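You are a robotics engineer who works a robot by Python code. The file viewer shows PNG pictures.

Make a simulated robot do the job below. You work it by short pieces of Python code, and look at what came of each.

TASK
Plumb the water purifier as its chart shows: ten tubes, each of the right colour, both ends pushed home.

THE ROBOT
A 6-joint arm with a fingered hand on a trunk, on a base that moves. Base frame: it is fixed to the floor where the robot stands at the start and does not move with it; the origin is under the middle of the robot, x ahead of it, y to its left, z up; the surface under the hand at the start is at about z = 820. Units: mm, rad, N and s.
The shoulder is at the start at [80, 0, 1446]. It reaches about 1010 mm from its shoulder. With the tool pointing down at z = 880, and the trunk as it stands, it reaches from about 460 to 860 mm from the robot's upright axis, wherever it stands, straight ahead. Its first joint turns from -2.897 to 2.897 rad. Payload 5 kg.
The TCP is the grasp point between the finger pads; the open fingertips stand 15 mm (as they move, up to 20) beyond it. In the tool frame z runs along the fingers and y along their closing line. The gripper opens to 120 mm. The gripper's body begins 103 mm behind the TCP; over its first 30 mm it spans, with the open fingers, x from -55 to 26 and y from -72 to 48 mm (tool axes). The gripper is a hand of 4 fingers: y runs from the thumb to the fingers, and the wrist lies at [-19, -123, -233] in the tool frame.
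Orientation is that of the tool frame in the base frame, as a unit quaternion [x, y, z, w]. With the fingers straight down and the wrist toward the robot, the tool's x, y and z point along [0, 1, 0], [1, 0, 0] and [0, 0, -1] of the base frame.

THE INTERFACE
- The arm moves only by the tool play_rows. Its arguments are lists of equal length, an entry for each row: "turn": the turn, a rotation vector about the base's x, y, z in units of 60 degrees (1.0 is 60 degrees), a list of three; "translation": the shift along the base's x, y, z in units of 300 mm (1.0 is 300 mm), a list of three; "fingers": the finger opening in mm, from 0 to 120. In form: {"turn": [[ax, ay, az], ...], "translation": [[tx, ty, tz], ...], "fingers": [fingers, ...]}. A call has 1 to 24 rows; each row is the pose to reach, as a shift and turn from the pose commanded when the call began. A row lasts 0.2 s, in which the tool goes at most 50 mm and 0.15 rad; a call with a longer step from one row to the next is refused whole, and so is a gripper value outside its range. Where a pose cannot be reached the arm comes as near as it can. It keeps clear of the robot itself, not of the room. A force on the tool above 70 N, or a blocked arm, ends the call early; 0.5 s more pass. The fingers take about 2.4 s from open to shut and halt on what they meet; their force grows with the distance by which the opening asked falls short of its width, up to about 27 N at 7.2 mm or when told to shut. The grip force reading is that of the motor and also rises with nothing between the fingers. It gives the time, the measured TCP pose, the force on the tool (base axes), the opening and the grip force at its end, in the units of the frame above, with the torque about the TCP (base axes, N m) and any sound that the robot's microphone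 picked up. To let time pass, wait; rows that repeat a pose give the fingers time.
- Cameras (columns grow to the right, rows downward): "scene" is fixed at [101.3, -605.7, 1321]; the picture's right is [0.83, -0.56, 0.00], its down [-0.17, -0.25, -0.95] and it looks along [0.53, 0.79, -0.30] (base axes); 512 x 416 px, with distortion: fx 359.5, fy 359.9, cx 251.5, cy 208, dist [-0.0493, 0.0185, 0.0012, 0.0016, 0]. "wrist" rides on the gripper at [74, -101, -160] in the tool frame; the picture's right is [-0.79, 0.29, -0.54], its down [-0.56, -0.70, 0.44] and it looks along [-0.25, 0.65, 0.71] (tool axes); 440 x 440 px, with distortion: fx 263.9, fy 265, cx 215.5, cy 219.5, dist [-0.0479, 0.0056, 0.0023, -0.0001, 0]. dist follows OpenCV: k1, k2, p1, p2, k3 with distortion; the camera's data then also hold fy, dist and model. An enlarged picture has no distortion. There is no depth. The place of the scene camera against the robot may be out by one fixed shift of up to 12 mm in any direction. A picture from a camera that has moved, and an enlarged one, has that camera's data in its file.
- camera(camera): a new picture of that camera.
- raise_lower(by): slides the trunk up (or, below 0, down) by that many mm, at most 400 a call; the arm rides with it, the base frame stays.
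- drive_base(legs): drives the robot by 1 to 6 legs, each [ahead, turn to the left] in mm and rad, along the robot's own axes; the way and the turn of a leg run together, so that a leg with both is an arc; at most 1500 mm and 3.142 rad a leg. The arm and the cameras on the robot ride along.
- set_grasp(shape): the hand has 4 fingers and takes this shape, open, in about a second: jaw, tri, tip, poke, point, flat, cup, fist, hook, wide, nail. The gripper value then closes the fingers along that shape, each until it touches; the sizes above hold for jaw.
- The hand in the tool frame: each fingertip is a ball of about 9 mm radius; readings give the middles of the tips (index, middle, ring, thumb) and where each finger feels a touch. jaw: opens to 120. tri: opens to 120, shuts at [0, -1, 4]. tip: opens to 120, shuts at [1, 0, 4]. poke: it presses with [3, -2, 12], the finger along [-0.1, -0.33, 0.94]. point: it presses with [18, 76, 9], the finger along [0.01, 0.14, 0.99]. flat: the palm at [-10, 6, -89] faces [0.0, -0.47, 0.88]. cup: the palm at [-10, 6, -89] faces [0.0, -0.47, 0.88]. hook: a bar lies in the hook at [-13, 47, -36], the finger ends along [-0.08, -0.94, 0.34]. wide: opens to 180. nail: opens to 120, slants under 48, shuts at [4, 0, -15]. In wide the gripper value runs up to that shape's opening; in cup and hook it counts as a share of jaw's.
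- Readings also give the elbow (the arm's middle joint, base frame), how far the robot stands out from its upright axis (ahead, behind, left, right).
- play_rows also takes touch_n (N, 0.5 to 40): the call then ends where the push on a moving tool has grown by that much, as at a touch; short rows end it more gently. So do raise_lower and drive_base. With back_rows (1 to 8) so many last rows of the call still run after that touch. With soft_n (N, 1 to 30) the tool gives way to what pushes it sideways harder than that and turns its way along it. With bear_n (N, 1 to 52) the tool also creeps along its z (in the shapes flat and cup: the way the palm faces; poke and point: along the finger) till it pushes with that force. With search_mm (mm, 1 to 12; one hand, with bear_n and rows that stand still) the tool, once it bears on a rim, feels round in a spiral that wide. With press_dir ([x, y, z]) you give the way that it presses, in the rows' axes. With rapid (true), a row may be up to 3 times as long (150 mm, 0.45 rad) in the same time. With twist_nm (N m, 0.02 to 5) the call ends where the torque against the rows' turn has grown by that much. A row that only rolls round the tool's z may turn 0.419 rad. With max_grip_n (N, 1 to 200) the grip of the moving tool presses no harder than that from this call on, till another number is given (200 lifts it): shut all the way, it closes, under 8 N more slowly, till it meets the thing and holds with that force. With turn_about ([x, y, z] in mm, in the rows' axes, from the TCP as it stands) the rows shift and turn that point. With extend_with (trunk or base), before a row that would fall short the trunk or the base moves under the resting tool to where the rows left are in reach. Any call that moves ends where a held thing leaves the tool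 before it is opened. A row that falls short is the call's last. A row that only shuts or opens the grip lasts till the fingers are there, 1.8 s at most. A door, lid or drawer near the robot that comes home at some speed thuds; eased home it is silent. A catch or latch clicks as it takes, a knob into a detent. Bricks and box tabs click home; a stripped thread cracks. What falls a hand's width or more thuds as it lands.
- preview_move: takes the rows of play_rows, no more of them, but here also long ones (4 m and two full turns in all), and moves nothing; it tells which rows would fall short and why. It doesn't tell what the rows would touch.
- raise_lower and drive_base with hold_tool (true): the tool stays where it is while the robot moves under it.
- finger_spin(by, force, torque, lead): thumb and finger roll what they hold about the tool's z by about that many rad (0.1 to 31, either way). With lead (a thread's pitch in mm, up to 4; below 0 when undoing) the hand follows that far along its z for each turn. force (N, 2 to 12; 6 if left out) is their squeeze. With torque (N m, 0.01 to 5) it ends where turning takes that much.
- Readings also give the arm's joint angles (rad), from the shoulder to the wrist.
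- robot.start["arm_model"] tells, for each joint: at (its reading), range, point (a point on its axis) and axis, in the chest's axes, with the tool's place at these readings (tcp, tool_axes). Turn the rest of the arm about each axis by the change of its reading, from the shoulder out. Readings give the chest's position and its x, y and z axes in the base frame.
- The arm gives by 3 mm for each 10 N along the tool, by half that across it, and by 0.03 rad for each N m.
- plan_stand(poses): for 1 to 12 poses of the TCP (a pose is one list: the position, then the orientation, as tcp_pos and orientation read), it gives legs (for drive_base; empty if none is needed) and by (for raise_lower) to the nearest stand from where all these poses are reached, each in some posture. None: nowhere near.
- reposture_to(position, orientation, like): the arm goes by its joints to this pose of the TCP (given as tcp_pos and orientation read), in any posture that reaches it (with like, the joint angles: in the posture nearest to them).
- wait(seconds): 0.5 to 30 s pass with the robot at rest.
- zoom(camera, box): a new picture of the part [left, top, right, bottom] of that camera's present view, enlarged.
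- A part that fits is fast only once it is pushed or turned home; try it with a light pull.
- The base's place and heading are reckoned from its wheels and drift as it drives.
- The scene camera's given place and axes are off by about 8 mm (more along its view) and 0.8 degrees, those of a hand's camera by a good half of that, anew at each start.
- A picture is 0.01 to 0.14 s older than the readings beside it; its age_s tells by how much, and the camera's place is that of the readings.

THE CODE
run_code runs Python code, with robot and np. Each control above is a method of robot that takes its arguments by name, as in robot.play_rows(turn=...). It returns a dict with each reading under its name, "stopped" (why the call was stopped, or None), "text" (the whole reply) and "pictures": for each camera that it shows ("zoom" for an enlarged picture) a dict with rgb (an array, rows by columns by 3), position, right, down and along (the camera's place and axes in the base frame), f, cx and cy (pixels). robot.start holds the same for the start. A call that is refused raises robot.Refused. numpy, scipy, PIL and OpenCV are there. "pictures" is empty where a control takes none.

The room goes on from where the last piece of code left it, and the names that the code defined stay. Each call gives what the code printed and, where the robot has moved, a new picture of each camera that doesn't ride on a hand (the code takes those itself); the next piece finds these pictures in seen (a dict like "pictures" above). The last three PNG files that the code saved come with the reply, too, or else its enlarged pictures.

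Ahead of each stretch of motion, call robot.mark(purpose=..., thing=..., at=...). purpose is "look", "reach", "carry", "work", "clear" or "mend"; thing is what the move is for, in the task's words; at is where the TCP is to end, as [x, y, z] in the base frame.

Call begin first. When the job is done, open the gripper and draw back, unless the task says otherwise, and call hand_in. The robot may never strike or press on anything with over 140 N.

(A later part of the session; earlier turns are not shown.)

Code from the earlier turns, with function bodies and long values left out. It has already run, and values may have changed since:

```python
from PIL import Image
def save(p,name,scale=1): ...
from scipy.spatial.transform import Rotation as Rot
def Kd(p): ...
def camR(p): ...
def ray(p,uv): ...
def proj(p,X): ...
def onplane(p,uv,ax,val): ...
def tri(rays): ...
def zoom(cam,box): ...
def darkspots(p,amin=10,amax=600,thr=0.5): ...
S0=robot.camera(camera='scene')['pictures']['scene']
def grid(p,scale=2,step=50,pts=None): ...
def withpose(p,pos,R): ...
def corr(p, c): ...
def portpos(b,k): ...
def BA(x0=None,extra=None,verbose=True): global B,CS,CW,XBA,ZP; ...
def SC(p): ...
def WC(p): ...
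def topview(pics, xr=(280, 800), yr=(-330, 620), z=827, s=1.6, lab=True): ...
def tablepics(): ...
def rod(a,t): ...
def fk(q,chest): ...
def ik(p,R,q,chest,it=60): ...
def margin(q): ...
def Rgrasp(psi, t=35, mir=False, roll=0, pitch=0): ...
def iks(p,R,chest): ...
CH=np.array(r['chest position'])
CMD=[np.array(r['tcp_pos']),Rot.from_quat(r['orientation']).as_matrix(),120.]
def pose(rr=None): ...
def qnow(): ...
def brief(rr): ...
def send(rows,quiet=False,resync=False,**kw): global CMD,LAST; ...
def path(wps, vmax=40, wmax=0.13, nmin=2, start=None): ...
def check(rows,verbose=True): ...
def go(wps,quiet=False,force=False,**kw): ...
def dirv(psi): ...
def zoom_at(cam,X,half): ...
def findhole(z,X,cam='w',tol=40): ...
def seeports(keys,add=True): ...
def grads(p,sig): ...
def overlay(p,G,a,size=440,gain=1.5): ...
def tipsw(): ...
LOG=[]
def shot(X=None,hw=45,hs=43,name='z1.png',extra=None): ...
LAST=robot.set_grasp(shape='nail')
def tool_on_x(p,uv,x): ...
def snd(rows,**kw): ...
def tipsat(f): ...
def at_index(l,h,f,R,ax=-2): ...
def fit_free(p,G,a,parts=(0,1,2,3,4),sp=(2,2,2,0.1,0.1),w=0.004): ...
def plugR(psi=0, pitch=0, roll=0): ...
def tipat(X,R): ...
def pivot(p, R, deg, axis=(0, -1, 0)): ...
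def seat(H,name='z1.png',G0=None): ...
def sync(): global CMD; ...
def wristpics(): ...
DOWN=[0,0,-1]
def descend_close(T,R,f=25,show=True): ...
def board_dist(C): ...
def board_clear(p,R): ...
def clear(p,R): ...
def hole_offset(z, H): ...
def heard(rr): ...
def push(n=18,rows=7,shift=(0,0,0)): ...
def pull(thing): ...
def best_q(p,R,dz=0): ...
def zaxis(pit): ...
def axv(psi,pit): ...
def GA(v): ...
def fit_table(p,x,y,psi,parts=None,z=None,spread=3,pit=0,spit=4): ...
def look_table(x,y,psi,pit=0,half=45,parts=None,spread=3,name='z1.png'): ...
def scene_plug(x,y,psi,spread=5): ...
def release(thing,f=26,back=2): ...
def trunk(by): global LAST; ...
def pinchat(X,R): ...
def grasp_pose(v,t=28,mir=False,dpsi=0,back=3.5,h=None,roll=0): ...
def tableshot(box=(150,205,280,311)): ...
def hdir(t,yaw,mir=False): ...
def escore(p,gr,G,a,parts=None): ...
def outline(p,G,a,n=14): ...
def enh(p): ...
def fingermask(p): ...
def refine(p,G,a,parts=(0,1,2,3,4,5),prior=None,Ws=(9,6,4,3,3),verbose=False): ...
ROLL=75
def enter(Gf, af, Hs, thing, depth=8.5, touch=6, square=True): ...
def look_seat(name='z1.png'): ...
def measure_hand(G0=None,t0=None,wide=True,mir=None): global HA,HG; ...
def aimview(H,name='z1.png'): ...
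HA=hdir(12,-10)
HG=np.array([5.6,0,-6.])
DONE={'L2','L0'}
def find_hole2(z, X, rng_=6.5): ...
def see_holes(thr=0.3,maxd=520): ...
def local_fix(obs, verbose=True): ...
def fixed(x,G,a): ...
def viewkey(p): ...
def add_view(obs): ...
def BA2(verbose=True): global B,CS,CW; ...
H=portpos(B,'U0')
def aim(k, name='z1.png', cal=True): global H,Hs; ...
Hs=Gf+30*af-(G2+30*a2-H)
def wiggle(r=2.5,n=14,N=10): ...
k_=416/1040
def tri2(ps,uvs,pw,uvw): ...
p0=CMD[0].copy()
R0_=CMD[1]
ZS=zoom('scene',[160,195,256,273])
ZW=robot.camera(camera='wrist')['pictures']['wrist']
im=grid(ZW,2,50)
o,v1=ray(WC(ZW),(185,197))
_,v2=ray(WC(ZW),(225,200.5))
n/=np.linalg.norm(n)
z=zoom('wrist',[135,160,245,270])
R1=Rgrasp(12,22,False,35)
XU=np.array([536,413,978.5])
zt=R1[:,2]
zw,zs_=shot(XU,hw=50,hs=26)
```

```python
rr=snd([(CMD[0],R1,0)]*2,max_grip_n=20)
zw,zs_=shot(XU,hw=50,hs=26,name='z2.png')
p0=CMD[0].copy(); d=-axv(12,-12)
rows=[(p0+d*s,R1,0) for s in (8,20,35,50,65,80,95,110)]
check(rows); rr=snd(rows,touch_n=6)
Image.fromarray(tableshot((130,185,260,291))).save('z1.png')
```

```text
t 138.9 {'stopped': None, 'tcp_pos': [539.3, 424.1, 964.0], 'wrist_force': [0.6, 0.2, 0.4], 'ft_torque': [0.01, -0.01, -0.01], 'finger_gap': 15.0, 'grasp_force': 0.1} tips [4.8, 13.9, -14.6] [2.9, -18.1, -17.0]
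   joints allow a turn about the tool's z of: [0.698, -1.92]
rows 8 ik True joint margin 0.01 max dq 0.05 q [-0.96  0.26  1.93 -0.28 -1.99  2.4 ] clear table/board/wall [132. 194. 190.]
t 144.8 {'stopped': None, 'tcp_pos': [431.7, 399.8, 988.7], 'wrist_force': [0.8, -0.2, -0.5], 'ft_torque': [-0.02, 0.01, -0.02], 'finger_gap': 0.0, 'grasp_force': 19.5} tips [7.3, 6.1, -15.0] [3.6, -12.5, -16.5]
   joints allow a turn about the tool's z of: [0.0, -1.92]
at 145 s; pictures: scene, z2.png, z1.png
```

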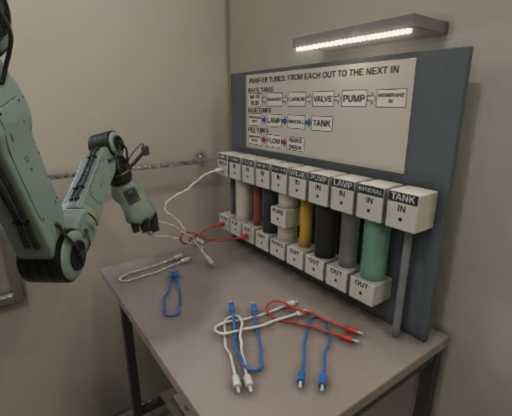

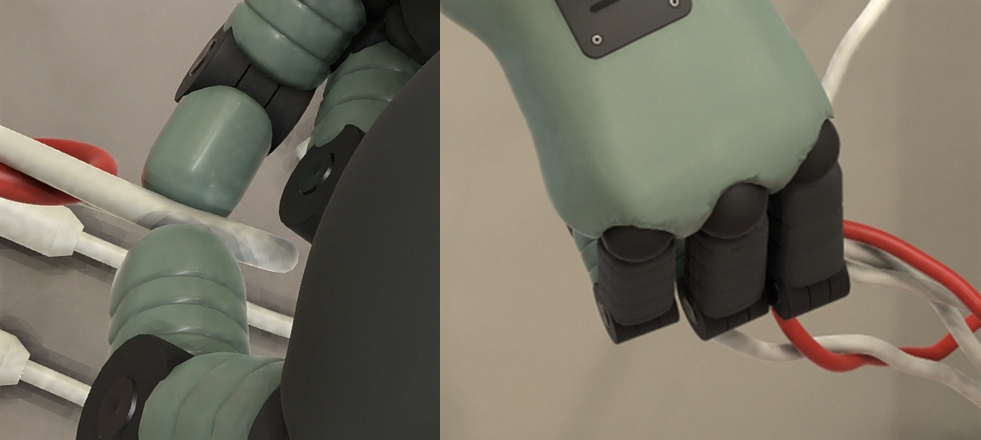

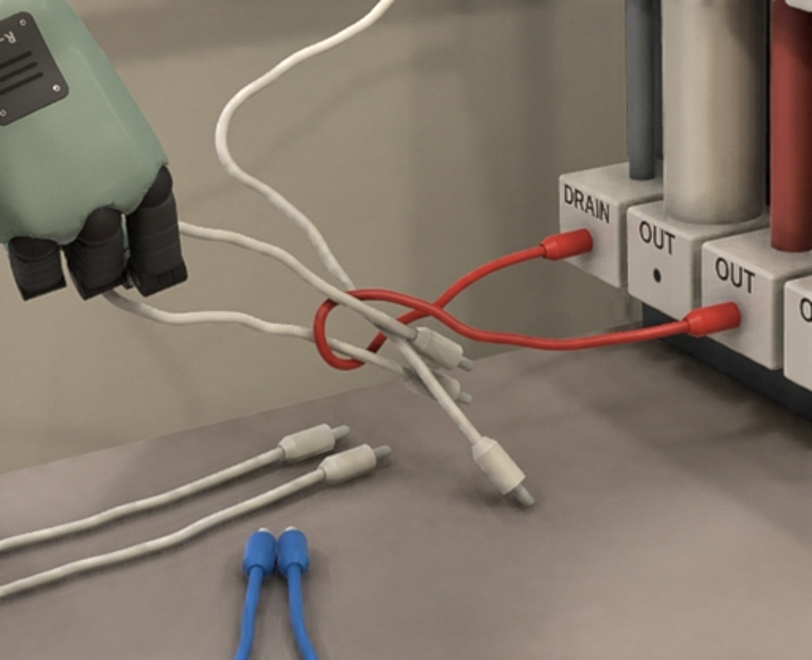

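```python
sync()
for t_,roll in ((22,55),(40,35),(40,50),(50,40)):
    R2=Rgrasp(25,t_,False,roll); print(t_,roll,best_q(pinchat([335,345,985],R2),R2))
R2=Rgrasp(25,40,False,45)
rows=path([(pinchat([335,345,988],R2),R2,0)],vmax=16,wmax=0.08)
if check(rows) or True:
    q,ok=ik(rows[-1][0],rows[-1][1],qnow(),np.array(LAST['chest position']))
    if ok and margin(q)>0.03: rr=snd(rows,touch_n=6)
Image.fromarray(tableshot((100,175,260,305))).save('z1.png')
```

```text
22 55 ([-0.84, -0.11, 2.28, 0.12, -1.78, 2.31], 0.23)
40 35 ([-1.22, -0.1, 2.21, -0.49, -1.79, 2.59], 0.22)
40 50 ([-1.09, -0.18, 2.29, -0.25, -1.61, 2.65], 0.28)
50 40 ([-1.28, -0.16, 2.2, -0.58, -1.65, 2.82], 0.18)
rows 9 ik True joint margin 0.01 max dq 0.06 q [-1.13 -0.15  2.27 -0.33 -1.68  2.63] clear table/board/wall [126. 301. 218.]
t 149.5 {'stopped': None, 'tcp_pos': [338.0, 357.7, 979.3], 'wrist_force': [0.5, 0.0, 0.2], 'ft_torque': [0.01, 0.04, 0.01], 'finger_gap': 0.0, 'grasp_force': 20.0} tips [7.3, 6.1, -15.0] [3.6, -12.5, -16.5]
   joints allow a turn about the tool's z of: [0.524, -1.745]
at 150 s; pictures: scene, z1.png
```

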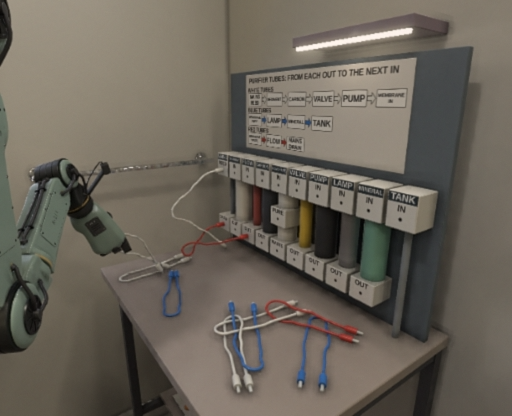

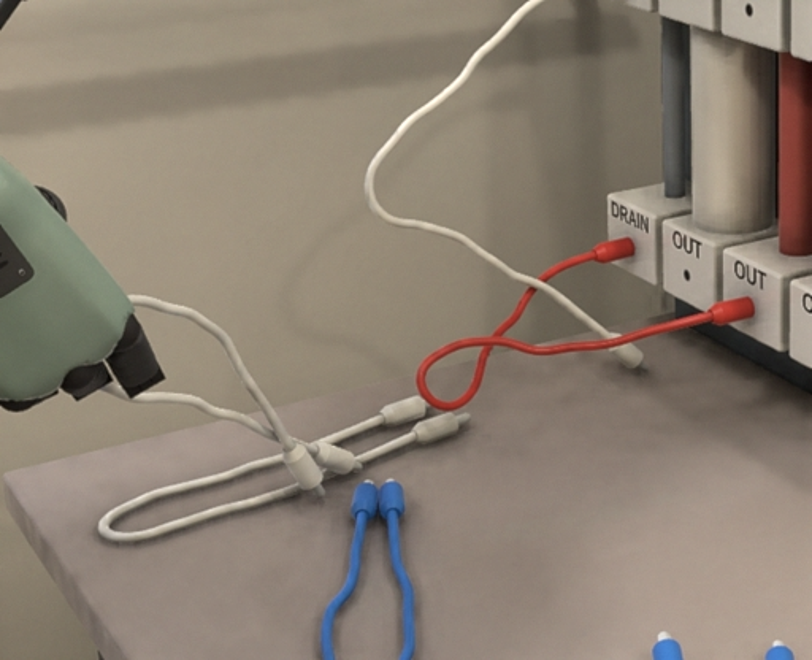

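```python
sync(); Ra=Rgrasp(32,38,False,35); Rb=Rgrasp(42,30,False,12); Rc=Rgrasp(42,25,False,-14)
robot.mark(purpose='mend',thing='white tube: lay it on the free table',at=pinchat([455,150,856],Rc).tolist())
go([(pinchat([390,290,1025],Ra),Ra,0),(pinchat([478,172,960],Rb),Rb,0),(pinchat([455,150,858],Rc),Rc,0)],vmax=32); sync()
Image.fromarray(tableshot((130,200,290,330))).save('z1.png')
wc=robot.camera(camera='wrist')['pictures']['wrist']; save(wc,'z2.png')
```

```text
rows 14 ik True joint margin 0.19 max dq 0.16 q [-0.83 -0.27  1.86 -0.95 -1.31  1.89] clear table/board/wall [ 19. 232. 306.]
t 152.9 {'stopped': None, 'tcp_pos': [460.0, 149.4, 841.1], 'wrist_force': [-1.4, -1.1, 0.4], 'ft_torque': [0.04, 0.02, 0.01], 'finger_gap': 0.0, 'grasp_force': 19.7} tips [7.3, 6.1, -15.0] [3.7, -11.8, -17.6]
   joints allow a turn about the tool's z of: [1.571, -0.175]
at 153 s; pictures: scene, z1.png, z2.png
```

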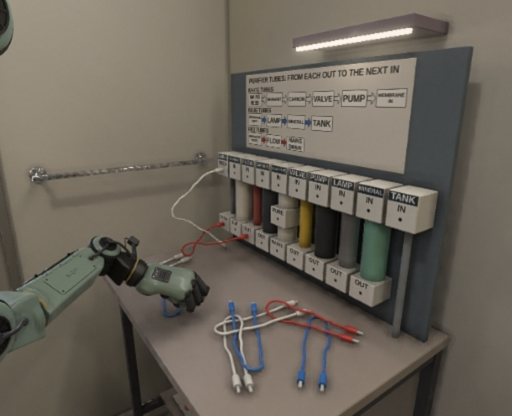

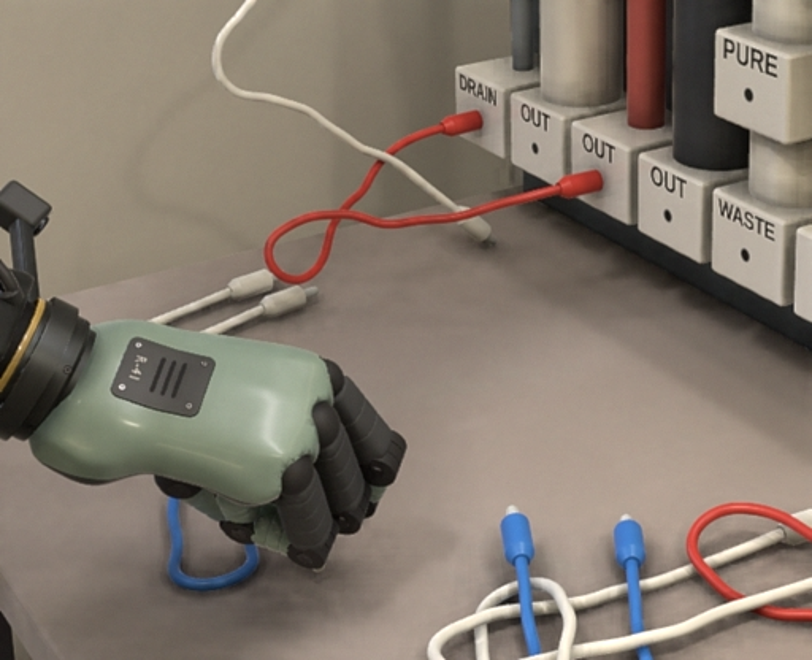

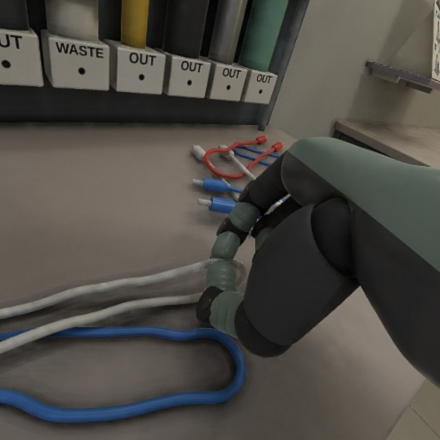

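```python
Rb=Rgrasp(10,32,False,10)
go([(pinchat([465,150,930],Rgrasp(30,30,False,0)),Rgrasp(30,30,False,0),0),(pinchat([490,140,985],Rb),Rb,0)],vmax=28); sync()
Image.fromarray(tableshot((130,200,290,330))).save('z1.png')
wc=robot.camera(camera='wrist')['pictures']['wrist']; save(wc,'z2.png')
```

```text
rows 8 ik True joint margin 0.17 max dq 0.10 q [-0.67 -0.05  2.15 -0.7  -1.83  2.02] clear table/board/wall [ 31. 251. 366.]
t 154.9 {'stopped': None, 'tcp_pos': [494.6, 144.4, 969.8], 'wrist_force': [-0.3, -0.5, 0.5], 'ft_torque': [-0.01, 0.03, 0.0], 'finger_gap': 0.0, 'grasp_force': 20.2} tips [7.3, 6.1, -15.0] [2.3, -12.3, -16.9]
   joints allow a turn about the tool's z of: [0.175, -0.698]
at 157 s; pictures: scene, z1.png, z2.png
```

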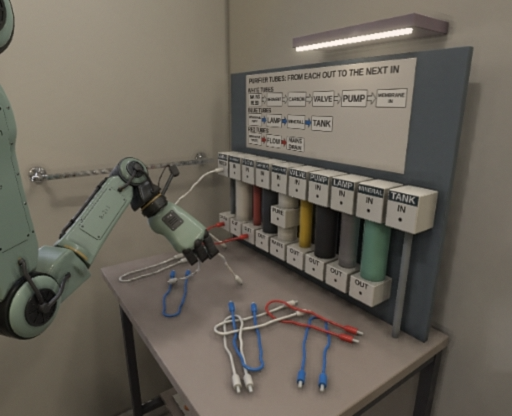

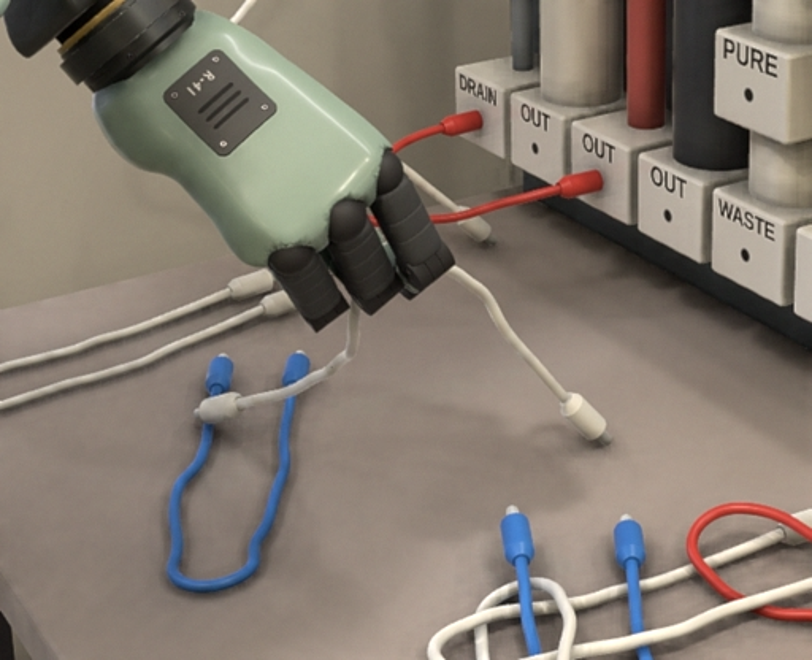

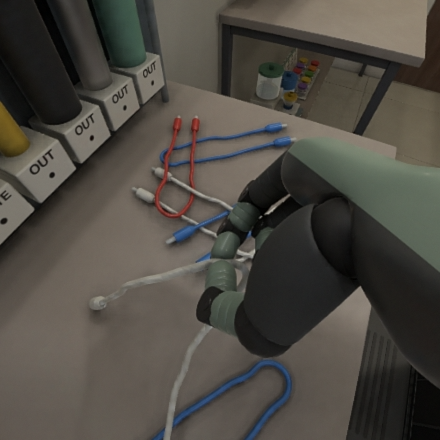

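```python
Rc=Rgrasp(12,28,False,-5)
robot.mark(purpose='mend',thing='white tube: lay it on the free table',at=pinchat([445,125,852],Rc).tolist())
go([(pinchat([462,131,925],Rb),Rb,0),(pinchat([445,125,852],Rc),Rc,0)],vmax=28); sync()
rr=snd([(CMD[0],CMD[1],28)]); sync()
Image.fromarray(tableshot((130,200,290,330))).save('z1.png')
wc=robot.camera(camera='wrist')['pictures']['wrist']; save(wc,'z2.png')
```

```text
rows 8 ik True joint margin 0.18 max dq 0.09 q [-0.82 -0.15  1.79 -0.87 -1.69  2.25] clear table/board/wall [ 20. 255. 348.]
t 158.6 {'stopped': None, 'tcp_pos': [449.4, 123.0, 836.7], 'wrist_force': [-1.3, -0.4, 1.0], 'ft_torque': [0.02, 0.02, 0.03], 'finger_gap': 0.0, 'grasp_force': 20.4} tips [7.3, 6.1, -15.0] [2.3, -12.3, -16.9]
   joints allow a turn about the tool's z of: [1.047, -0.698]
t 159.6 {'stopped': None, 'tcp_pos': [449.4, 123.1, 836.4], 'wrist_force': [-0.3, 0.3, -0.2], 'ft_torque': [-0.02, -0.01, 0.0], 'finger_gap': 29.6, 'grasp_force': 0.1} tips [3.7, 24.6, -15.2] [3.1, -25.2, -15.9]
   mean force: [0.0, -0.44, 0.47] | joints allow a turn about the tool's z of: [1.047, -0.698]
at 160 s; pictures: scene, z1.png, z2.png
```

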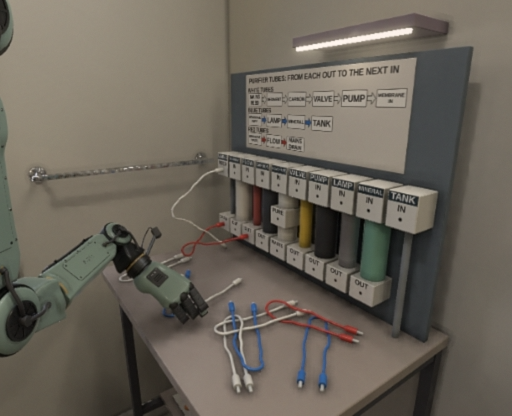

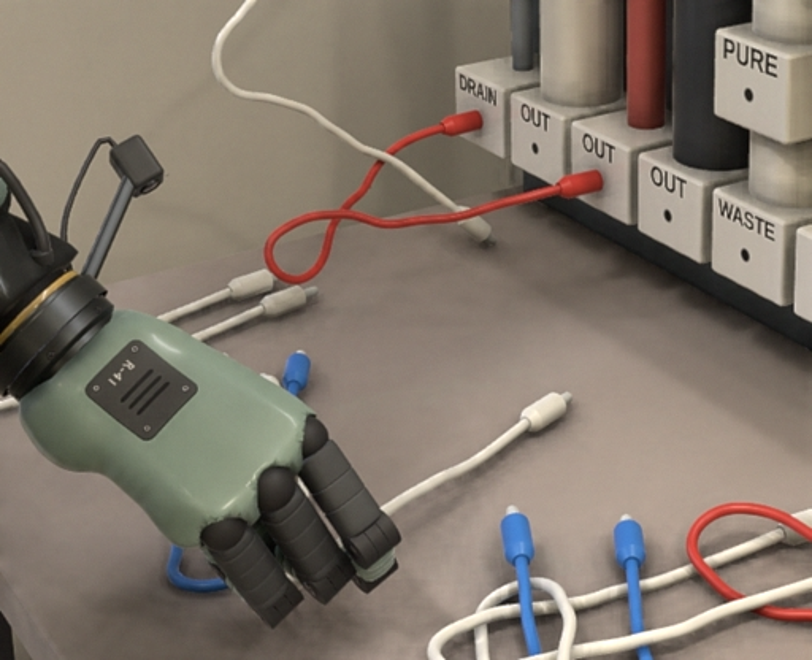

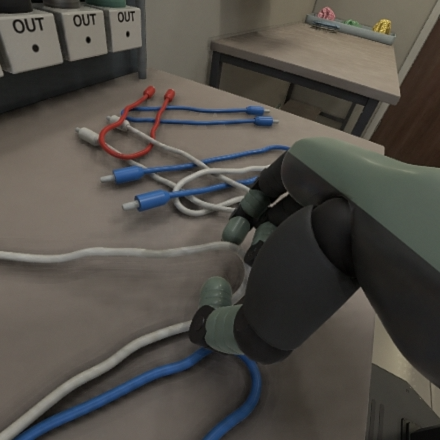

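```python
z=SC(zoom('scene',[195,218,245,259])); grid(z,2,50).save('z1.png'); ZS=z
for nm,uv in {'tip':(490,243),'rear':(462,221)}.items():
    u=130+uv[0]*160/812; v=200+uv[1]*130/660
    print(nm,[onplane(SC(S0),(u,v),2,zz) for zz in ((823,835) if nm=='tip' else (850,862))])
```

```text
tip [array([744.25, 465.31, 823.  ]), array([729.49, 440.26, 835.  ])]
rear [array([715.53, 454.86, 850.  ]), array([700.66, 428.67, 862.  ])]
at 160 s; pictures: z1.png
```

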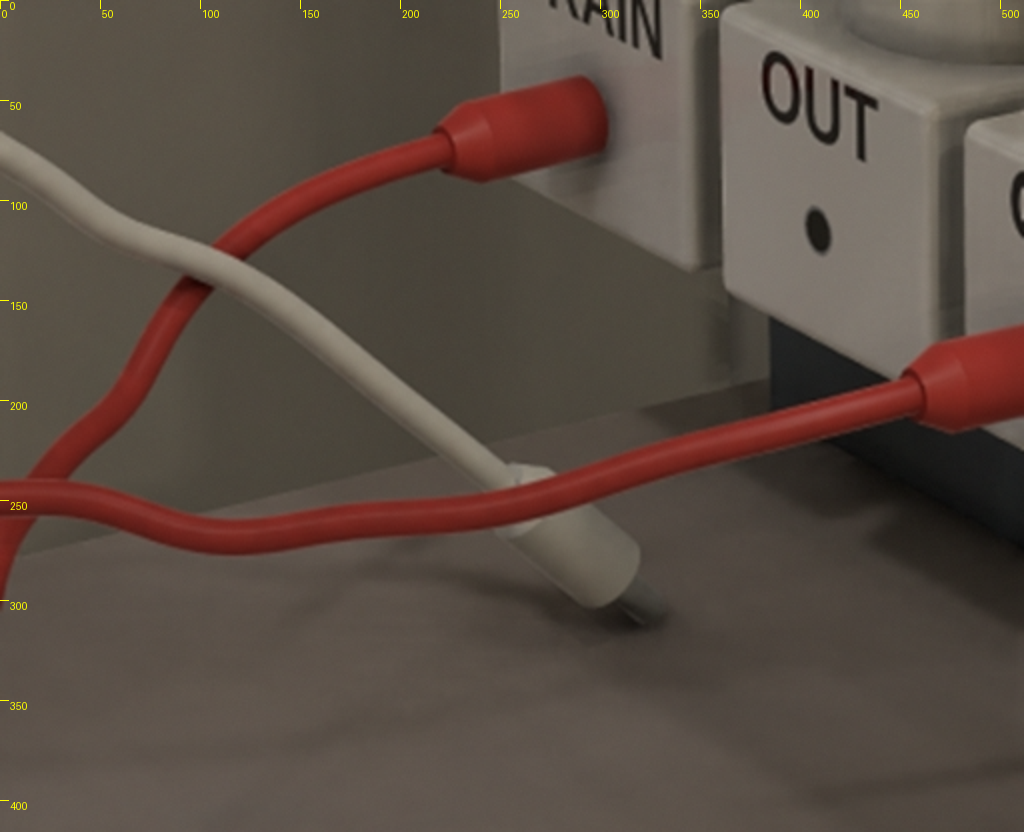

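```python
for roll in (45,60,75):
    R=Rgrasp(-10,25,False,roll,-35); print('pinch',roll,best_q(pinchat([610,465,955],R),R))
for roll in (60,75,90,105):
    R=Rgrasp(-112,25,False,roll,-8); print('taut',roll,best_q(pinchat([600,205,1060],R),R),'end',best_q(pinchat([535,40,1035],R),R))
    R=Rgrasp(-60,25,False,roll,-20); print('   mid',roll,best_q(pinchat([600,330,1010],R),R))
```

```text
pinch 45 ([-0.64, 0.94, 0.63, 0.25, -1.69, 2.72], 0.28)
pinch 60 ([-0.6, 0.74, 0.98, 0.41, -1.65, 2.83], 0.17)
pinch 75 ([-0.56, 0.59, 1.18, 0.54, -1.5, 2.91], 0.1)
taut 60 ([-0.61, 0.57, 1.57, -0.46, -2.09, -2.03], -0.08) end ([-0.38, 0.25, 2.02, -0.46, -2.12, -2.29], -0.12)
   mid 60 ([-0.65, 0.44, 1.68, -0.06, -1.79, -2.64], 0.22)
taut 75 ([-0.69, 0.49, 1.61, -0.68, -1.94, -1.94], 0.07) end ([-0.47, 0.14, 2.06, -0.63, -1.9, -2.16], 0.1)
   mid 75 ([-0.68, 0.3, 1.79, -0.14, -1.54, -2.53], 0.47)
taut 90 ([-0.76, 0.42, 1.58, -0.89, -1.78, -1.8], 0.23) end ([-0.56, 0.05, 2.03, -0.83, -1.69, -1.98], 0.32)
   mid 90 ([-0.73, 0.19, 1.83, -0.28, -1.24, -2.36], 0.64)
taut 105 ([-0.81, 0.38, 1.49, -1.12, -1.65, -1.6], 0.36) end ([-0.63, -0.01, 1.94, -1.06, -1.52, -1.73], 0.49)
   mid 105 ([-0.79, 0.11, 1.78, -0.51, -0.94, -2.09], 0.78)
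at 160 s; pictures: none, as the robot has not moved
```

```python
ANCH=np.array([712,490,1110.])
def Rdir(a,roll,t=25):
    a=a/np.linalg.norm(a); ax=np.cross([1,0,0],a); ang=np.arctan2(np.linalg.norm(ax),a[0])
    return Rot.from_rotvec(ax/np.linalg.norm(ax)*ang).as_matrix()@Rgrasp(0,t,False,roll)
def track(wps,q,chest=CH):
    rows=path(wps[1:],start=wps[0]); m=9; dq=0
    for p,R,f in rows:
        q2,ok=ik(p,R,q,chest); dq=max(dq,np.abs(q2-q).max()); q=q2
        if not ok: return -9,q,0,0
        m=min(m,margin(q))
    return m,q,len(rows),dq
Rp=Rgrasp(0,25,False,50,-25); Pp=pinchat([612,462,950],Rp); qp=np.array(best_q(Pp,Rp)[0]); print(qp)
out=[]
for el in (30,45,60,75):
    for az in (-100,-115,-135):
        a=axv(az,el)
        for roll in (-20,10,40,70):
            R=Rdir(a,roll); m,q,n,dq=track([(Pp,Rp,0),(pinchat(ANCH+280*a,R),R,0),(pinchat(ANCH+485*a,R),R,0)],qp)
            if m>0.1: print(el,az,roll,'margin %.2f dq %.2f'%(m,dq),n,q,np.round(clear(pinchat(ANCH+280*a,R),R)))
```

```text
[-0.65  0.78  0.94  0.19 -1.68  2.59]
at 160 s; pictures: none, as the robot has not moved
```

```python
def Rdirm(a,roll,t=45):
    psi=np.degrees(np.arctan2(a[1],a[0])); return Rgrasp(psi,t,True,roll,np.degrees(np.arcsin(a[2])))
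for el in (50,70,85):
    for az in (-120,-150,180):
        a=axv(az,el)
        for roll in (-60,-30,0,30,60):
            R=Rdir(a,roll); m,q,n,dq=track([(Pp,Rp,0),(pinchat(ANCH+280*a,R),R,0),(pinchat(ANCH+480*a,R),R,0)],qp)
            if m>0.0: print('std',el,az,roll,'margin %.2f dq %.2f'%(m,dq),n,q)
Rm=Rgrasp(-10,45,True,0,-25); Pm=pinchat([612,462,950],Rm); qm=np.array(best_q(Pm,Rm)[0]); print(qm)
for el in (-25,-10):
    for az in (-100,-112):
        a=axv(az,el)
        for roll in (-30,0,30):
            R=Rdirm(a,roll); m,q,n,dq=track([(Pm,Rm,0),(pinchat(ANCH+280*a,R),R,0),(pinchat(ANCH+480*a,R),R,0)],qm)
            print('mir',el,az,roll,'margin %.2f dq %.2f'%(m,dq),n,q,np.round(clear(pinchat(ANCH+280*a,R),R)))
```

```text
std 85 180 60 margin 0.01 dq 0.21 24 [-0.77  0.84  1.68 -0.68 -0.61  2.22]
[-0.65  0.53  1.3   0.23 -1.14 -0.88]
mir -25 -100 -30 margin 0.21 dq 0.12 18 [-0.19  0.45  1.4  -0.26 -1.68 -0.09] [152.  -2. 262.]
mir -25 -100 0 margin 0.39 dq 0.14 20 [-0.3   0.22  1.65 -0.55 -1.4   0.32] [164.  21. 233.]
mir -25 -100 30 margin 0.52 dq 0.15 22 [-0.44  0.11  1.57 -1.07 -1.21  0.98] [144.  36. 211.]
mir -25 -112 -30 margin 0.06 dq 0.14 20 [-0.27  0.28  1.67 -0.3  -1.85  0.16] [152.  49. 239.]
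mir -25 -112 0 margin 0.20 dq 0.15 21 [-0.45  0.11  1.8  -0.68 -1.63  0.58] [164.  67. 202.]
mir -25 -112 30 margin 0.26 dq 0.16 23 [-0.64  0.06  1.63 -1.15 -1.57  1.15] [144.  88. 163.]
mir -10 -100 -30 margin 0.01 dq 0.11 19 [-0.23  0.55  1.55 -0.55 -1.97 -0.28] [219.  -7. 244.]
mir -10 -100 0 margin 0.23 dq 0.13 20 [-0.33  0.31  1.82 -0.77 -1.66  0.03] [233.  13. 227.]
mir -10 -100 30 margin 0.43 dq 0.14 21 [-0.43  0.13  1.82 -1.15 -1.34  0.56] [212.  33. 201.]
mir -10 -112 -30 margin -0.20 dq 0.13 21 [-0.31  0.41  1.79 -0.63 -2.2  -0.11] [219.  45. 222.]
mir -10 -112 0 margin 0.03 dq 0.15 21 [-0.48  0.22  1.96 -0.93 -1.91  0.2 ] [233.  66. 193.]
mir -10 -112 30 margin 0.17 dq 0.15 23 [-0.63  0.08  1.88 -1.31 -1.7   0.68] [212.  87. 154.]
at 160 s; pictures: none, as the robot has not moved
```

```python
def scene_px_to_table(u,v,z=827.5): return onplane(SC(S0),(u,v),2,z)
g=scene_px_to_table(130+548*160/812,200+411*130/660); print(g)
v,sc,zp=scene_plug(g[0],g[1],22)
T,Rn=grasp_pose(v,28); print(best_q(T,Rn))
robot.mark(purpose='reach',thing='white tube plug',at=T.tolist())
p0=CMD[0].copy()
go([(p0+[5,3,35],CMD[1],28),(T+[-45,-20,62],Rn,26),(T+[0,0,34]-12*dirv(v[2]),Rn,25)],vmax=36); sync()
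v,sc,zp=look_table(*v)
```

```text
[635.22 217.65 827.5 ]
scene plug [625.59 213.67  20.86  -1.46] score 0.88
([-0.64, 0.25, 1.29, -0.77, -1.35, 2.11], 0.66)
rows 9 ik True joint margin 0.26 max dq 0.10 q [-0.64  0.21  1.44 -0.76 -1.43  2.04] clear table/board/wall [ 34. 119. 296.]
t 161.9 {'stopped': None, 'tcp_pos': [615.1, 211.4, 852.1], 'wrist_force': [-0.5, 0.4, 0.0], 'ft_torque': [-0.02, 0.0, -0.01], 'finger_gap': 25.9, 'grasp_force': 0.1} tips [4.1, 21.8, -15.5] [3.0, -22.0, -15.5]
   joints allow a turn about the tool's z of: [1.222, -1.222]
plug [629.78 216.86  27.74   0.75] score 0.83
at 162 s; pictures: scene, z1.png
```

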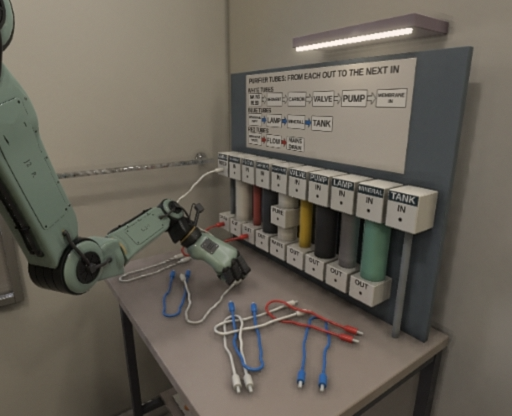

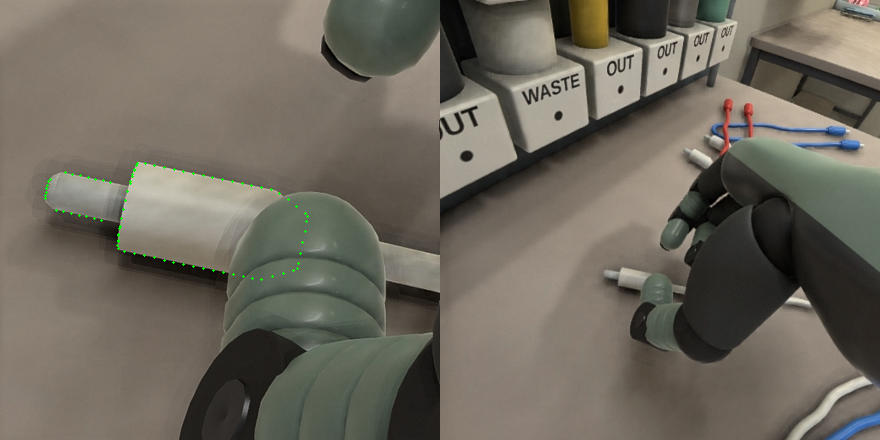

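```python
obs=see_holes(); add_view(obs); BA2(); x=local_fix(obs)
def descend_close(T,R,f=25,extra=0):
    rr=go([(T+[0,0,9],R,f),(T+[0,0,0.3-extra],R,f)],vmax=14,quiet=True); brief(rr); LOG.append((dict(rr),None,None))
    rr=snd([(CMD[0],R,f)]*1+[(CMD[0],R,0)]*2,bear_n=3,press_dir=DOWN,max_grip_n=5); print('tips z',tipsw()[:,2])
    return rr
def lift(thing,at,t0=27,mir=False,h=(5,12,21,30),name='z1.png',G0=(6.5,-1,-10)):
    robot.mark(purpose='carry',thing=thing,at=list(map(float,at)))
    p0=CMD[0].copy(); R0_=CMD[1]
    rr=snd([(p0+[0,0,dz],R0_,0) for dz in h],max_grip_n=200); sync()
    if rr['stopped'] or rr['finger_gap']<0.5: raise RuntimeError('lost it')
    zw,Gf,af=measure_hand(G0,t0,mir=mir); overlay(zw,Gf,af).save(name)
def rolls(k,rs,pit=0):
    H=portpos(B,k)
    for roll in rs:
        Ri=plugR(0,pit,roll); print(' roll',roll,'clear',np.round(clear(tipat(H+[17,0,0],Ri),Ri),1),best_q(tipat(H,Ri),Ri,LAST['chest position'][2]-CH[2]))
T,Rn=grasp_pose(v,28,back=4.5)
robot.mark(purpose='reach',thing='white tube plug',at=T.tolist())
descend_close(T,Rn)
lift('white tube to CARBON OUT',portpos(B,'L3')-[30,0,10])
rolls('L3',(10,30,50,70,80))
```

```text
cost 15.9 180 CW [-0.93  2.35  1.24] [-0.36 -0.   -0.11] sd [1.01 0.91 0.91]
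B [ 751.83  143.47    0.01   77.05 1109.43  909.36 1009.45] yaw 0.57 sd [1.13 1.11 0.   0.25 0.84 0.52 0.7 ]
holes [('L3', 1.22, [0.1, 0.2]), ('L4', 1.19, [-0.1, -0.1]), ('L5', 1.21, [-0.0, -0.1]), ('L6', 1.13, [0.1, 0.2]), ('L7', 1.36, [0.1, 0.0]), ('L8', 1.26, [-0.1, -0.0])] fix [-0.71 -0.1  -0.67] [-0.02  0.06 -0.04] sd [0.6  0.2  0.84]
t 163.1 {'stopped': None, 'tcp_pos': [629.5, 216.6, 814.7], 'wrist_force': [-0.8, -0.1, 3.5], 'ft_torque': [0.01, 0.04, 0.03], 'finger_gap': 25.3, 'grasp_force': 0.0} tips [4.1, 21.8, -15.5] [3.7, -21.8, -17.3]
   touch: [-, -, -, [-3.5, -23.9, -7.1]] | joints allow a turn about the tool's z of: [1.396, -1.047]
t 165.0 {'stopped': None, 'tcp_pos': [628.3, 216.9, 813.7], 'wrist_force': [-0.4, 1.1, 2.5], 'ft_torque': [0.02, 0.03, -0.02], 'finger_gap': 10.4, 'grasp_force': 4.6} tips [5.3, 12.6, -14.7] [4.0, -16.9, -16.6]
   mean force: [-0.42, 0.35, 2.83] | touch: [[3.8, 5.5, -14.8], -, -, [1.0, -11.4, -13.0]] | joints allow a turn about the tool's z of: [1.396, -1.047]
tips z [829.17 830.21]
t 166.3 {'stopped': None, 'tcp_pos': [628.6, 216.4, 843.2], 'wrist_force': [0.2, -0.1, -0.6], 'ft_torque': [0.02, 0.0, -0.01], 'finger_gap': 7.6, 'grasp_force': 11.4} tips [5.5, 12.5, -15.2] [2.9, -15.6, -16.9]
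   touch: [[3.8, 4.7, -14.2], -, -, [2.6, -8.8, -15.3]] | joints allow a turn about the tool's z of: [1.396, -1.047]
in hand G [ 4.32 -2.72 -9.06] t/yaw 27.4/-4.6 inliers 137/140 others [] | tip [652.25 234.7  853.5 ] axis [0.84 0.54 0.01]
 roll 10 clear [ 79.5   0.8 217.8] ([-0.59, 0.71, 0.84, -0.63, -1.57, 2.45], 0.44)
 roll 30 clear [ 67.7   1.5 294.6] ([-0.49, 0.57, 1.15, -0.32, -1.52, 2.38], 0.49)
 roll 50 clear [ 56.1   2.3 373.6] ([-0.36, 0.48, 1.29, 0.02, -1.41, 2.32], 0.6)
 roll 70 clear [ 34.6   4.1 413.6] ([-0.24, 0.41, 1.29, 0.39, -1.26, 2.22], 0.74)
 roll 80 clear [ 25.6   4.7 420.9] ([-0.18, 0.4, 1.24, 0.6, -1.19, 2.14], 0.82)
at 166 s; pictures: scene, z1.png
```

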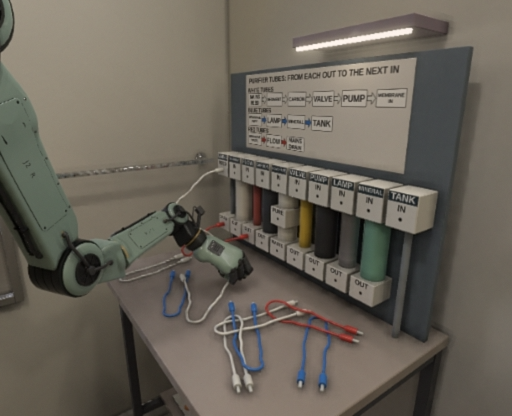

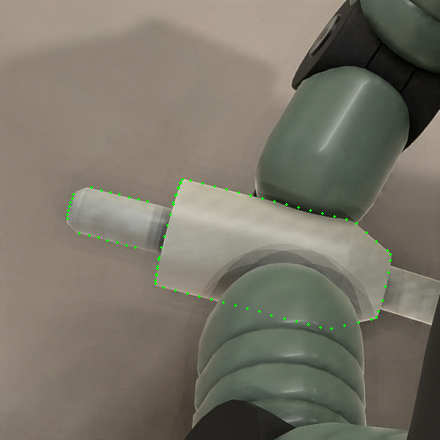

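```python
def carry_to(k,roll,mids=(),gap=14,pit=0,**kw):
    global ROLL
    ROLL=roll; H=portpos(B,k); Ri=plugR(0,pit,roll); W=[]
    for X,psi,pt,rl in mids: Rm=plugR(psi,pt,rl); W.append((tipat(X,Rm),Rm,0))
    W+=[(tipat(H-[gap+14,0,0],Ri),Ri,0),(tipat(H-[gap,0,0],Ri),Ri,0)]
    go(W,**{'vmax':32,'wmax':0.13,**kw}); sync()
carry_to('L3',76,[([685,246,895],14,0,35)])
Gf,af=aim('L3')
```

```text
rows 14 ik True joint margin 0.49 max dq 0.11 q [-0.21  0.37  1.32  0.51 -1.23  2.19] clear table/board/wall [ 29.  35. 313.]
t 169.5 {'stopped': None, 'tcp_pos': [707.5, 268.0, 903.2], 'wrist_force': [-0.9, 0.6, 0.4], 'ft_torque': [-0.01, -0.01, 0.01], 'finger_gap': 5.7, 'grasp_force': 12.4} tips [4.5, 10.8, -14.6] [2.0, -16.3, -17.6]
   touch: [[3.0, 5.0, -10.7], -, -, [2.4, -8.9, -12.6]] | joints allow a turn about the tool's z of: [1.222, -1.222]
in hand G [ 3.69 -2.88 -9.46] t/yaw 25.5/-4.9 inliers 134/136 others [] | tip [736.63 257.99 908.93] axis [ 1.   -0.03  0.01]
holes [('L1', 0.61, [-0.2, 0.0]), ('L3', 0.75, [0.3, -0.2]), ('L4', 0.77, [-0.2, 0.1])] fix [ 0.39  0.18 -0.47] [0.   0.03 0.03] sd [0.21 0.39 0.6 ]
TIP-HOLE [-13.58  -0.65  -1.01] axis [ 1.   -0.03  0.01] target seen True B [ 751.68  143.21    0.01   77.08 1109.56  909.44 1009.55]
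at 169 s; pictures: scene, z1.png
```

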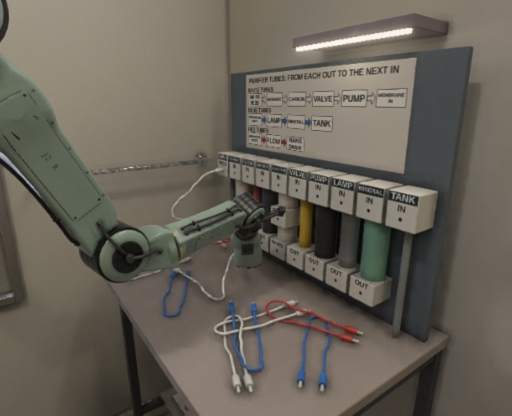

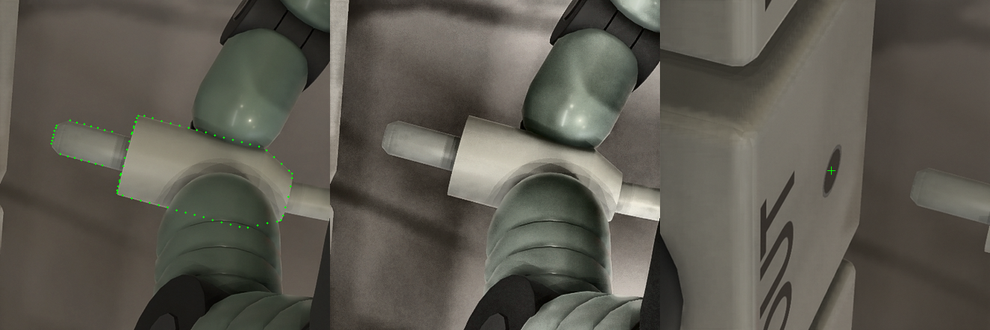

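```python
def depth(): p_,R_=pose(); return (p_+R_@(HG+30*HA))[0]-Hs[0]
def pull(thing):
    F=LAST['wrist_force']; d=-F[0]*0.5+3.8; p0=CMD[0].copy(); R0_=CMD[1]; x0=pose()[0][0]; lat=np.array([0,F[1],F[2]])*0.25
    robot.mark(purpose='work',thing=thing+': light pull',at=(pose()[0]-[2,0,0]).tolist())
    rr=snd([(p0+lat-[d*k,0,0],R0_,0) for k in (0.55,1,1)],quiet=True); print('pull %.1f N, hand moved %.1f'%(rr['wrist_force'][0],pose()[0][0]-x0)); return rr
def press_home(k,thing):
    rr=snd([(CMD[0]+[dx,0,0],CMD[1],0) for dx in (2,4,5,5,5,5)],bear_n=14,press_dir=[1,0,0]); print('depth %.1f'%depth())
    if not heard(rr): rr=wiggle(); print('depth %.1f'%depth())
    ok=heard(rr)
    if ok: pull(thing); DONE.add(k)
    look_seat(); return ok
def insert(k,Gf,af,thing,**kw):
    rr=enter(Gf,af,Hs,thing,depth=8,touch=5.5,**kw)
    if depth()<3.2: look_seat(); print('NOT IN'); return False
    return press_home(k,thing)
insert('L3',Gf,af,'white tube into CARBON OUT')
```

```text
t 171.3 {'stopped': None, 'tcp_pos': [728.5, 267.5, 904.7], 'wrist_force': [-2.4, 0.0, -1.3], 'ft_torque': [0.02, 0.0, 0.01], 'finger_gap': 5.4, 'grasp_force': 27.1} tips [5.5, 10.1, -14.2] [1.1, -15.0, -16.3]
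   touch: [[2.9, 4.7, -11.1], -, -, [3.2, -9.4, -10.8]] | joints allow a turn about the tool's z of: [0.873, -1.222]
depth by hand 7.7 tip-hole [ 7.75 -0.36  0.1 ]
t 173.0 {'stopped': None, 'tcp_pos': [734.3, 267.3, 905.6], 'wrist_force': [-8.3, 0.3, 0.1], 'ft_torque': [-0.01, -0.07, -0.07], 'finger_gap': 5.1, 'grasp_force': 27.2} tips [6.2, 10.5, -13.8] [0.0, -14.5, -16.9]
   mean force: [-10.37, -0.43, -0.03] | touch: [[3.4, 4.8, -9.7], -, -, [3.0, -8.2, -10.0]] | joints allow a turn about the tool's z of: [0.873, -1.222] | heard: snap
depth 13.5
pull 5.0 N, hand moved -0.6
at 174 s; pictures: scene, z1.png
```

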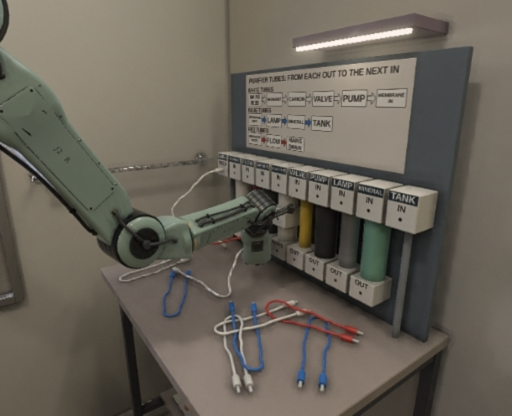

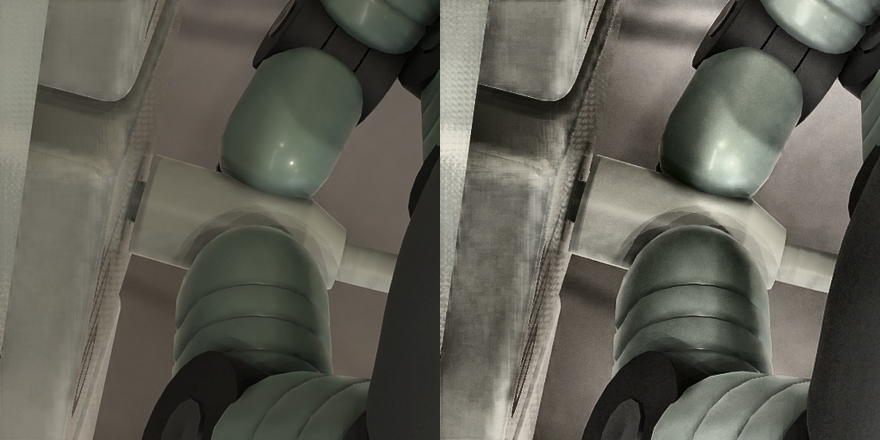

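```python
robot.mark(purpose='work',thing='white tube into CARBON OUT',at=(pose()[0]+[1.5,0,0]).tolist())
rr=snd([(CMD[0]+[dx,0,0],CMD[1],0) for dx in (5,9,11,11)]); print('depth %.1f'%depth())
za=zoom_at('wrist',H-[5,0,0],37)
rr=snd([(CMD[0]+[dx,0,0],CMD[1],0) for dx in (-4,-7,-7)]); print('depth %.1f'%depth())
zb=zoom_at('wrist',H-[5,0,0],37)
Image.fromarray(np.hstack([enh(za),enh(zb)])).save('z1.png')
Image.fromarray(tableshot((130,215,290,345))).save('z2.png')
```

```text
t 175.0 {'stopped': None, 'tcp_pos': [736.3, 266.9, 905.0], 'wrist_force': [-10.8, -0.3, 2.0], 'ft_torque': [-0.02, -0.08, -0.1], 'finger_gap': 4.6, 'grasp_force': 27.0} tips [5.3, 9.7, -14.3] [0.9, -15.1, -17.2]
   touch: [[2.1, 5.1, -9.9], -, -, [2.0, -8.7, -10.0]] | joints allow a turn about the tool's z of: [0.698, -1.222]
depth 15.6
t 175.7 {'stopped': None, 'tcp_pos': [734.6, 267.9, 905.8], 'wrist_force': [1.2, -1.4, -0.5], 'ft_torque': [0.01, -0.02, 0.04], 'finger_gap': 4.2, 'grasp_force': 27.1} tips [5.3, 9.7, -14.3] [2.3, -15.5, -17.6]
   touch: [[3.0, 5.4, -9.4], -, -, [2.3, -8.9, -9.3]] | joints allow a turn about the tool's z of: [0.873, -1.222]
depth 13.9
at 176 s; pictures: scene, z1.png, z2.png
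```

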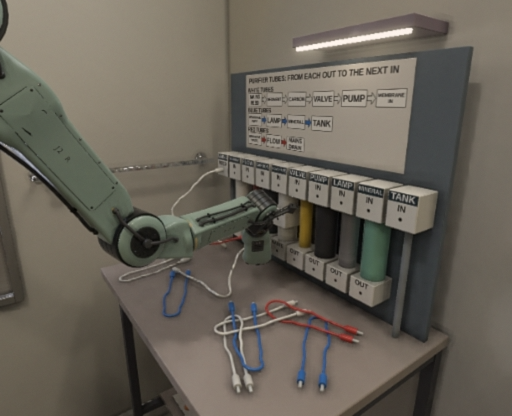

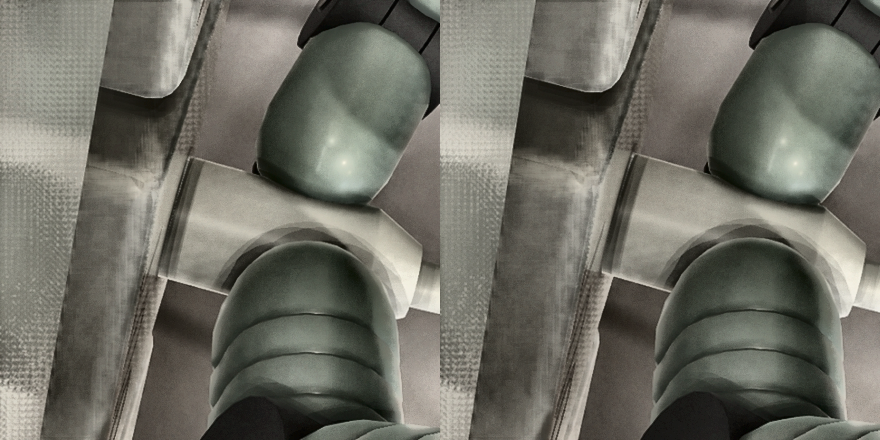

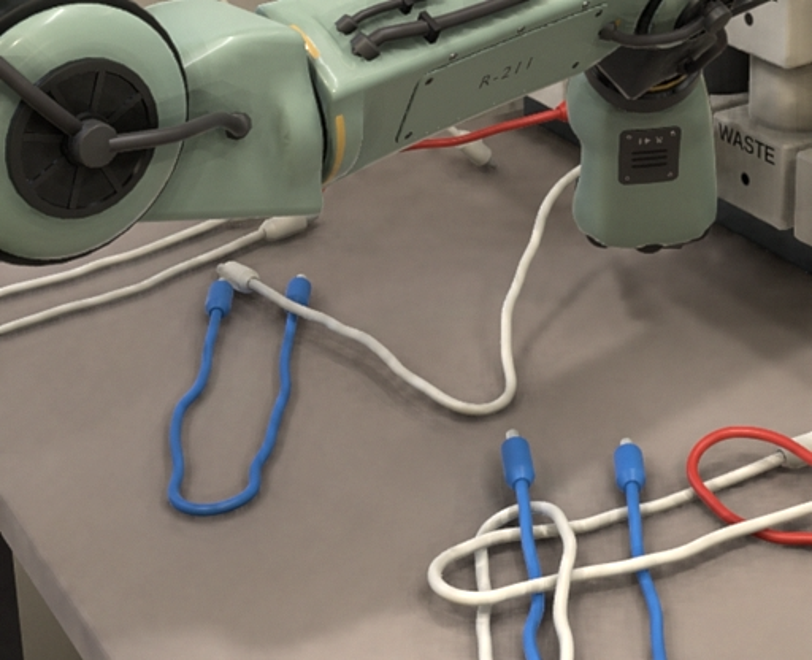

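```python
def zpx(box,u,v,size=(812,660)): return (box[0]+u*(box[2]-box[0])/size[0],box[1]+v*(box[3]-box[1])/size[1])
bx=(130,215,290,345); ZS=SC(zoom('scene',[160,255,204,291]))
for zz in (828,838,848): print(onplane(SC(S0),zpx(bx,219,268),2,zz),onplane(SC(S0),zpx(bx,256,285),2,zz))
release('white tube plug in CARBON OUT')
Rn=Rgrasp(98,25); Xp=np.array([478,345,895.])
robot.mark(purpose='reach',thing='white tube, other plug',at=pinchat([478,365,840],Rn).tolist())
p0=CMD[0].copy(); R0_=CMD[1]; R1=Rgrasp(15,26,False,55); R2=Rgrasp(55,26,False,22)
go([(p0+R0_@[0,0,-27]+[-4,0,4],R0_,26),(pinchat([670,215,975],R1),R1,26),(pinchat([560,270,965],R2),R2,26),(pinchat(Xp,Rn),Rn,26)],vmax=40,wmax=0.14); sync()
zw=WC(zoom_at('wrist',[478,365,835],70)); grid(zw,2,50).save('z1.png'); grid(ZS,2,50).save('z2.png')
```

```text
[511.58 409.07 828.  ] [521.06 373.64 828.  ]
[503.81 389.09 838.  ] [513.1  354.37 838.  ]
[496.05 369.11 848.  ] [505.15 335.09 848.  ]
rows 19 ik True joint margin 0.35 max dq 0.11 q [-0.64 -0.04  1.85  0.01 -1.05  0.64] clear table/board/wall [ 36.  10. 296.]
t 181.6 {'stopped': None, 'tcp_pos': [476.7, 348.5, 880.9], 'wrist_force': [0.8, 0.5, 0.5], 'ft_torque': [-0.02, -0.02, 0.03], 'finger_gap': 27.4, 'grasp_force': 0.1} tips [3.4, 23.0, -15.0] [2.6, -23.2, -17.4]
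   joints allow a turn about the tool's z of: [1.571, -2.967]
at 182 s; pictures: scene, z1.png, z2.png
```

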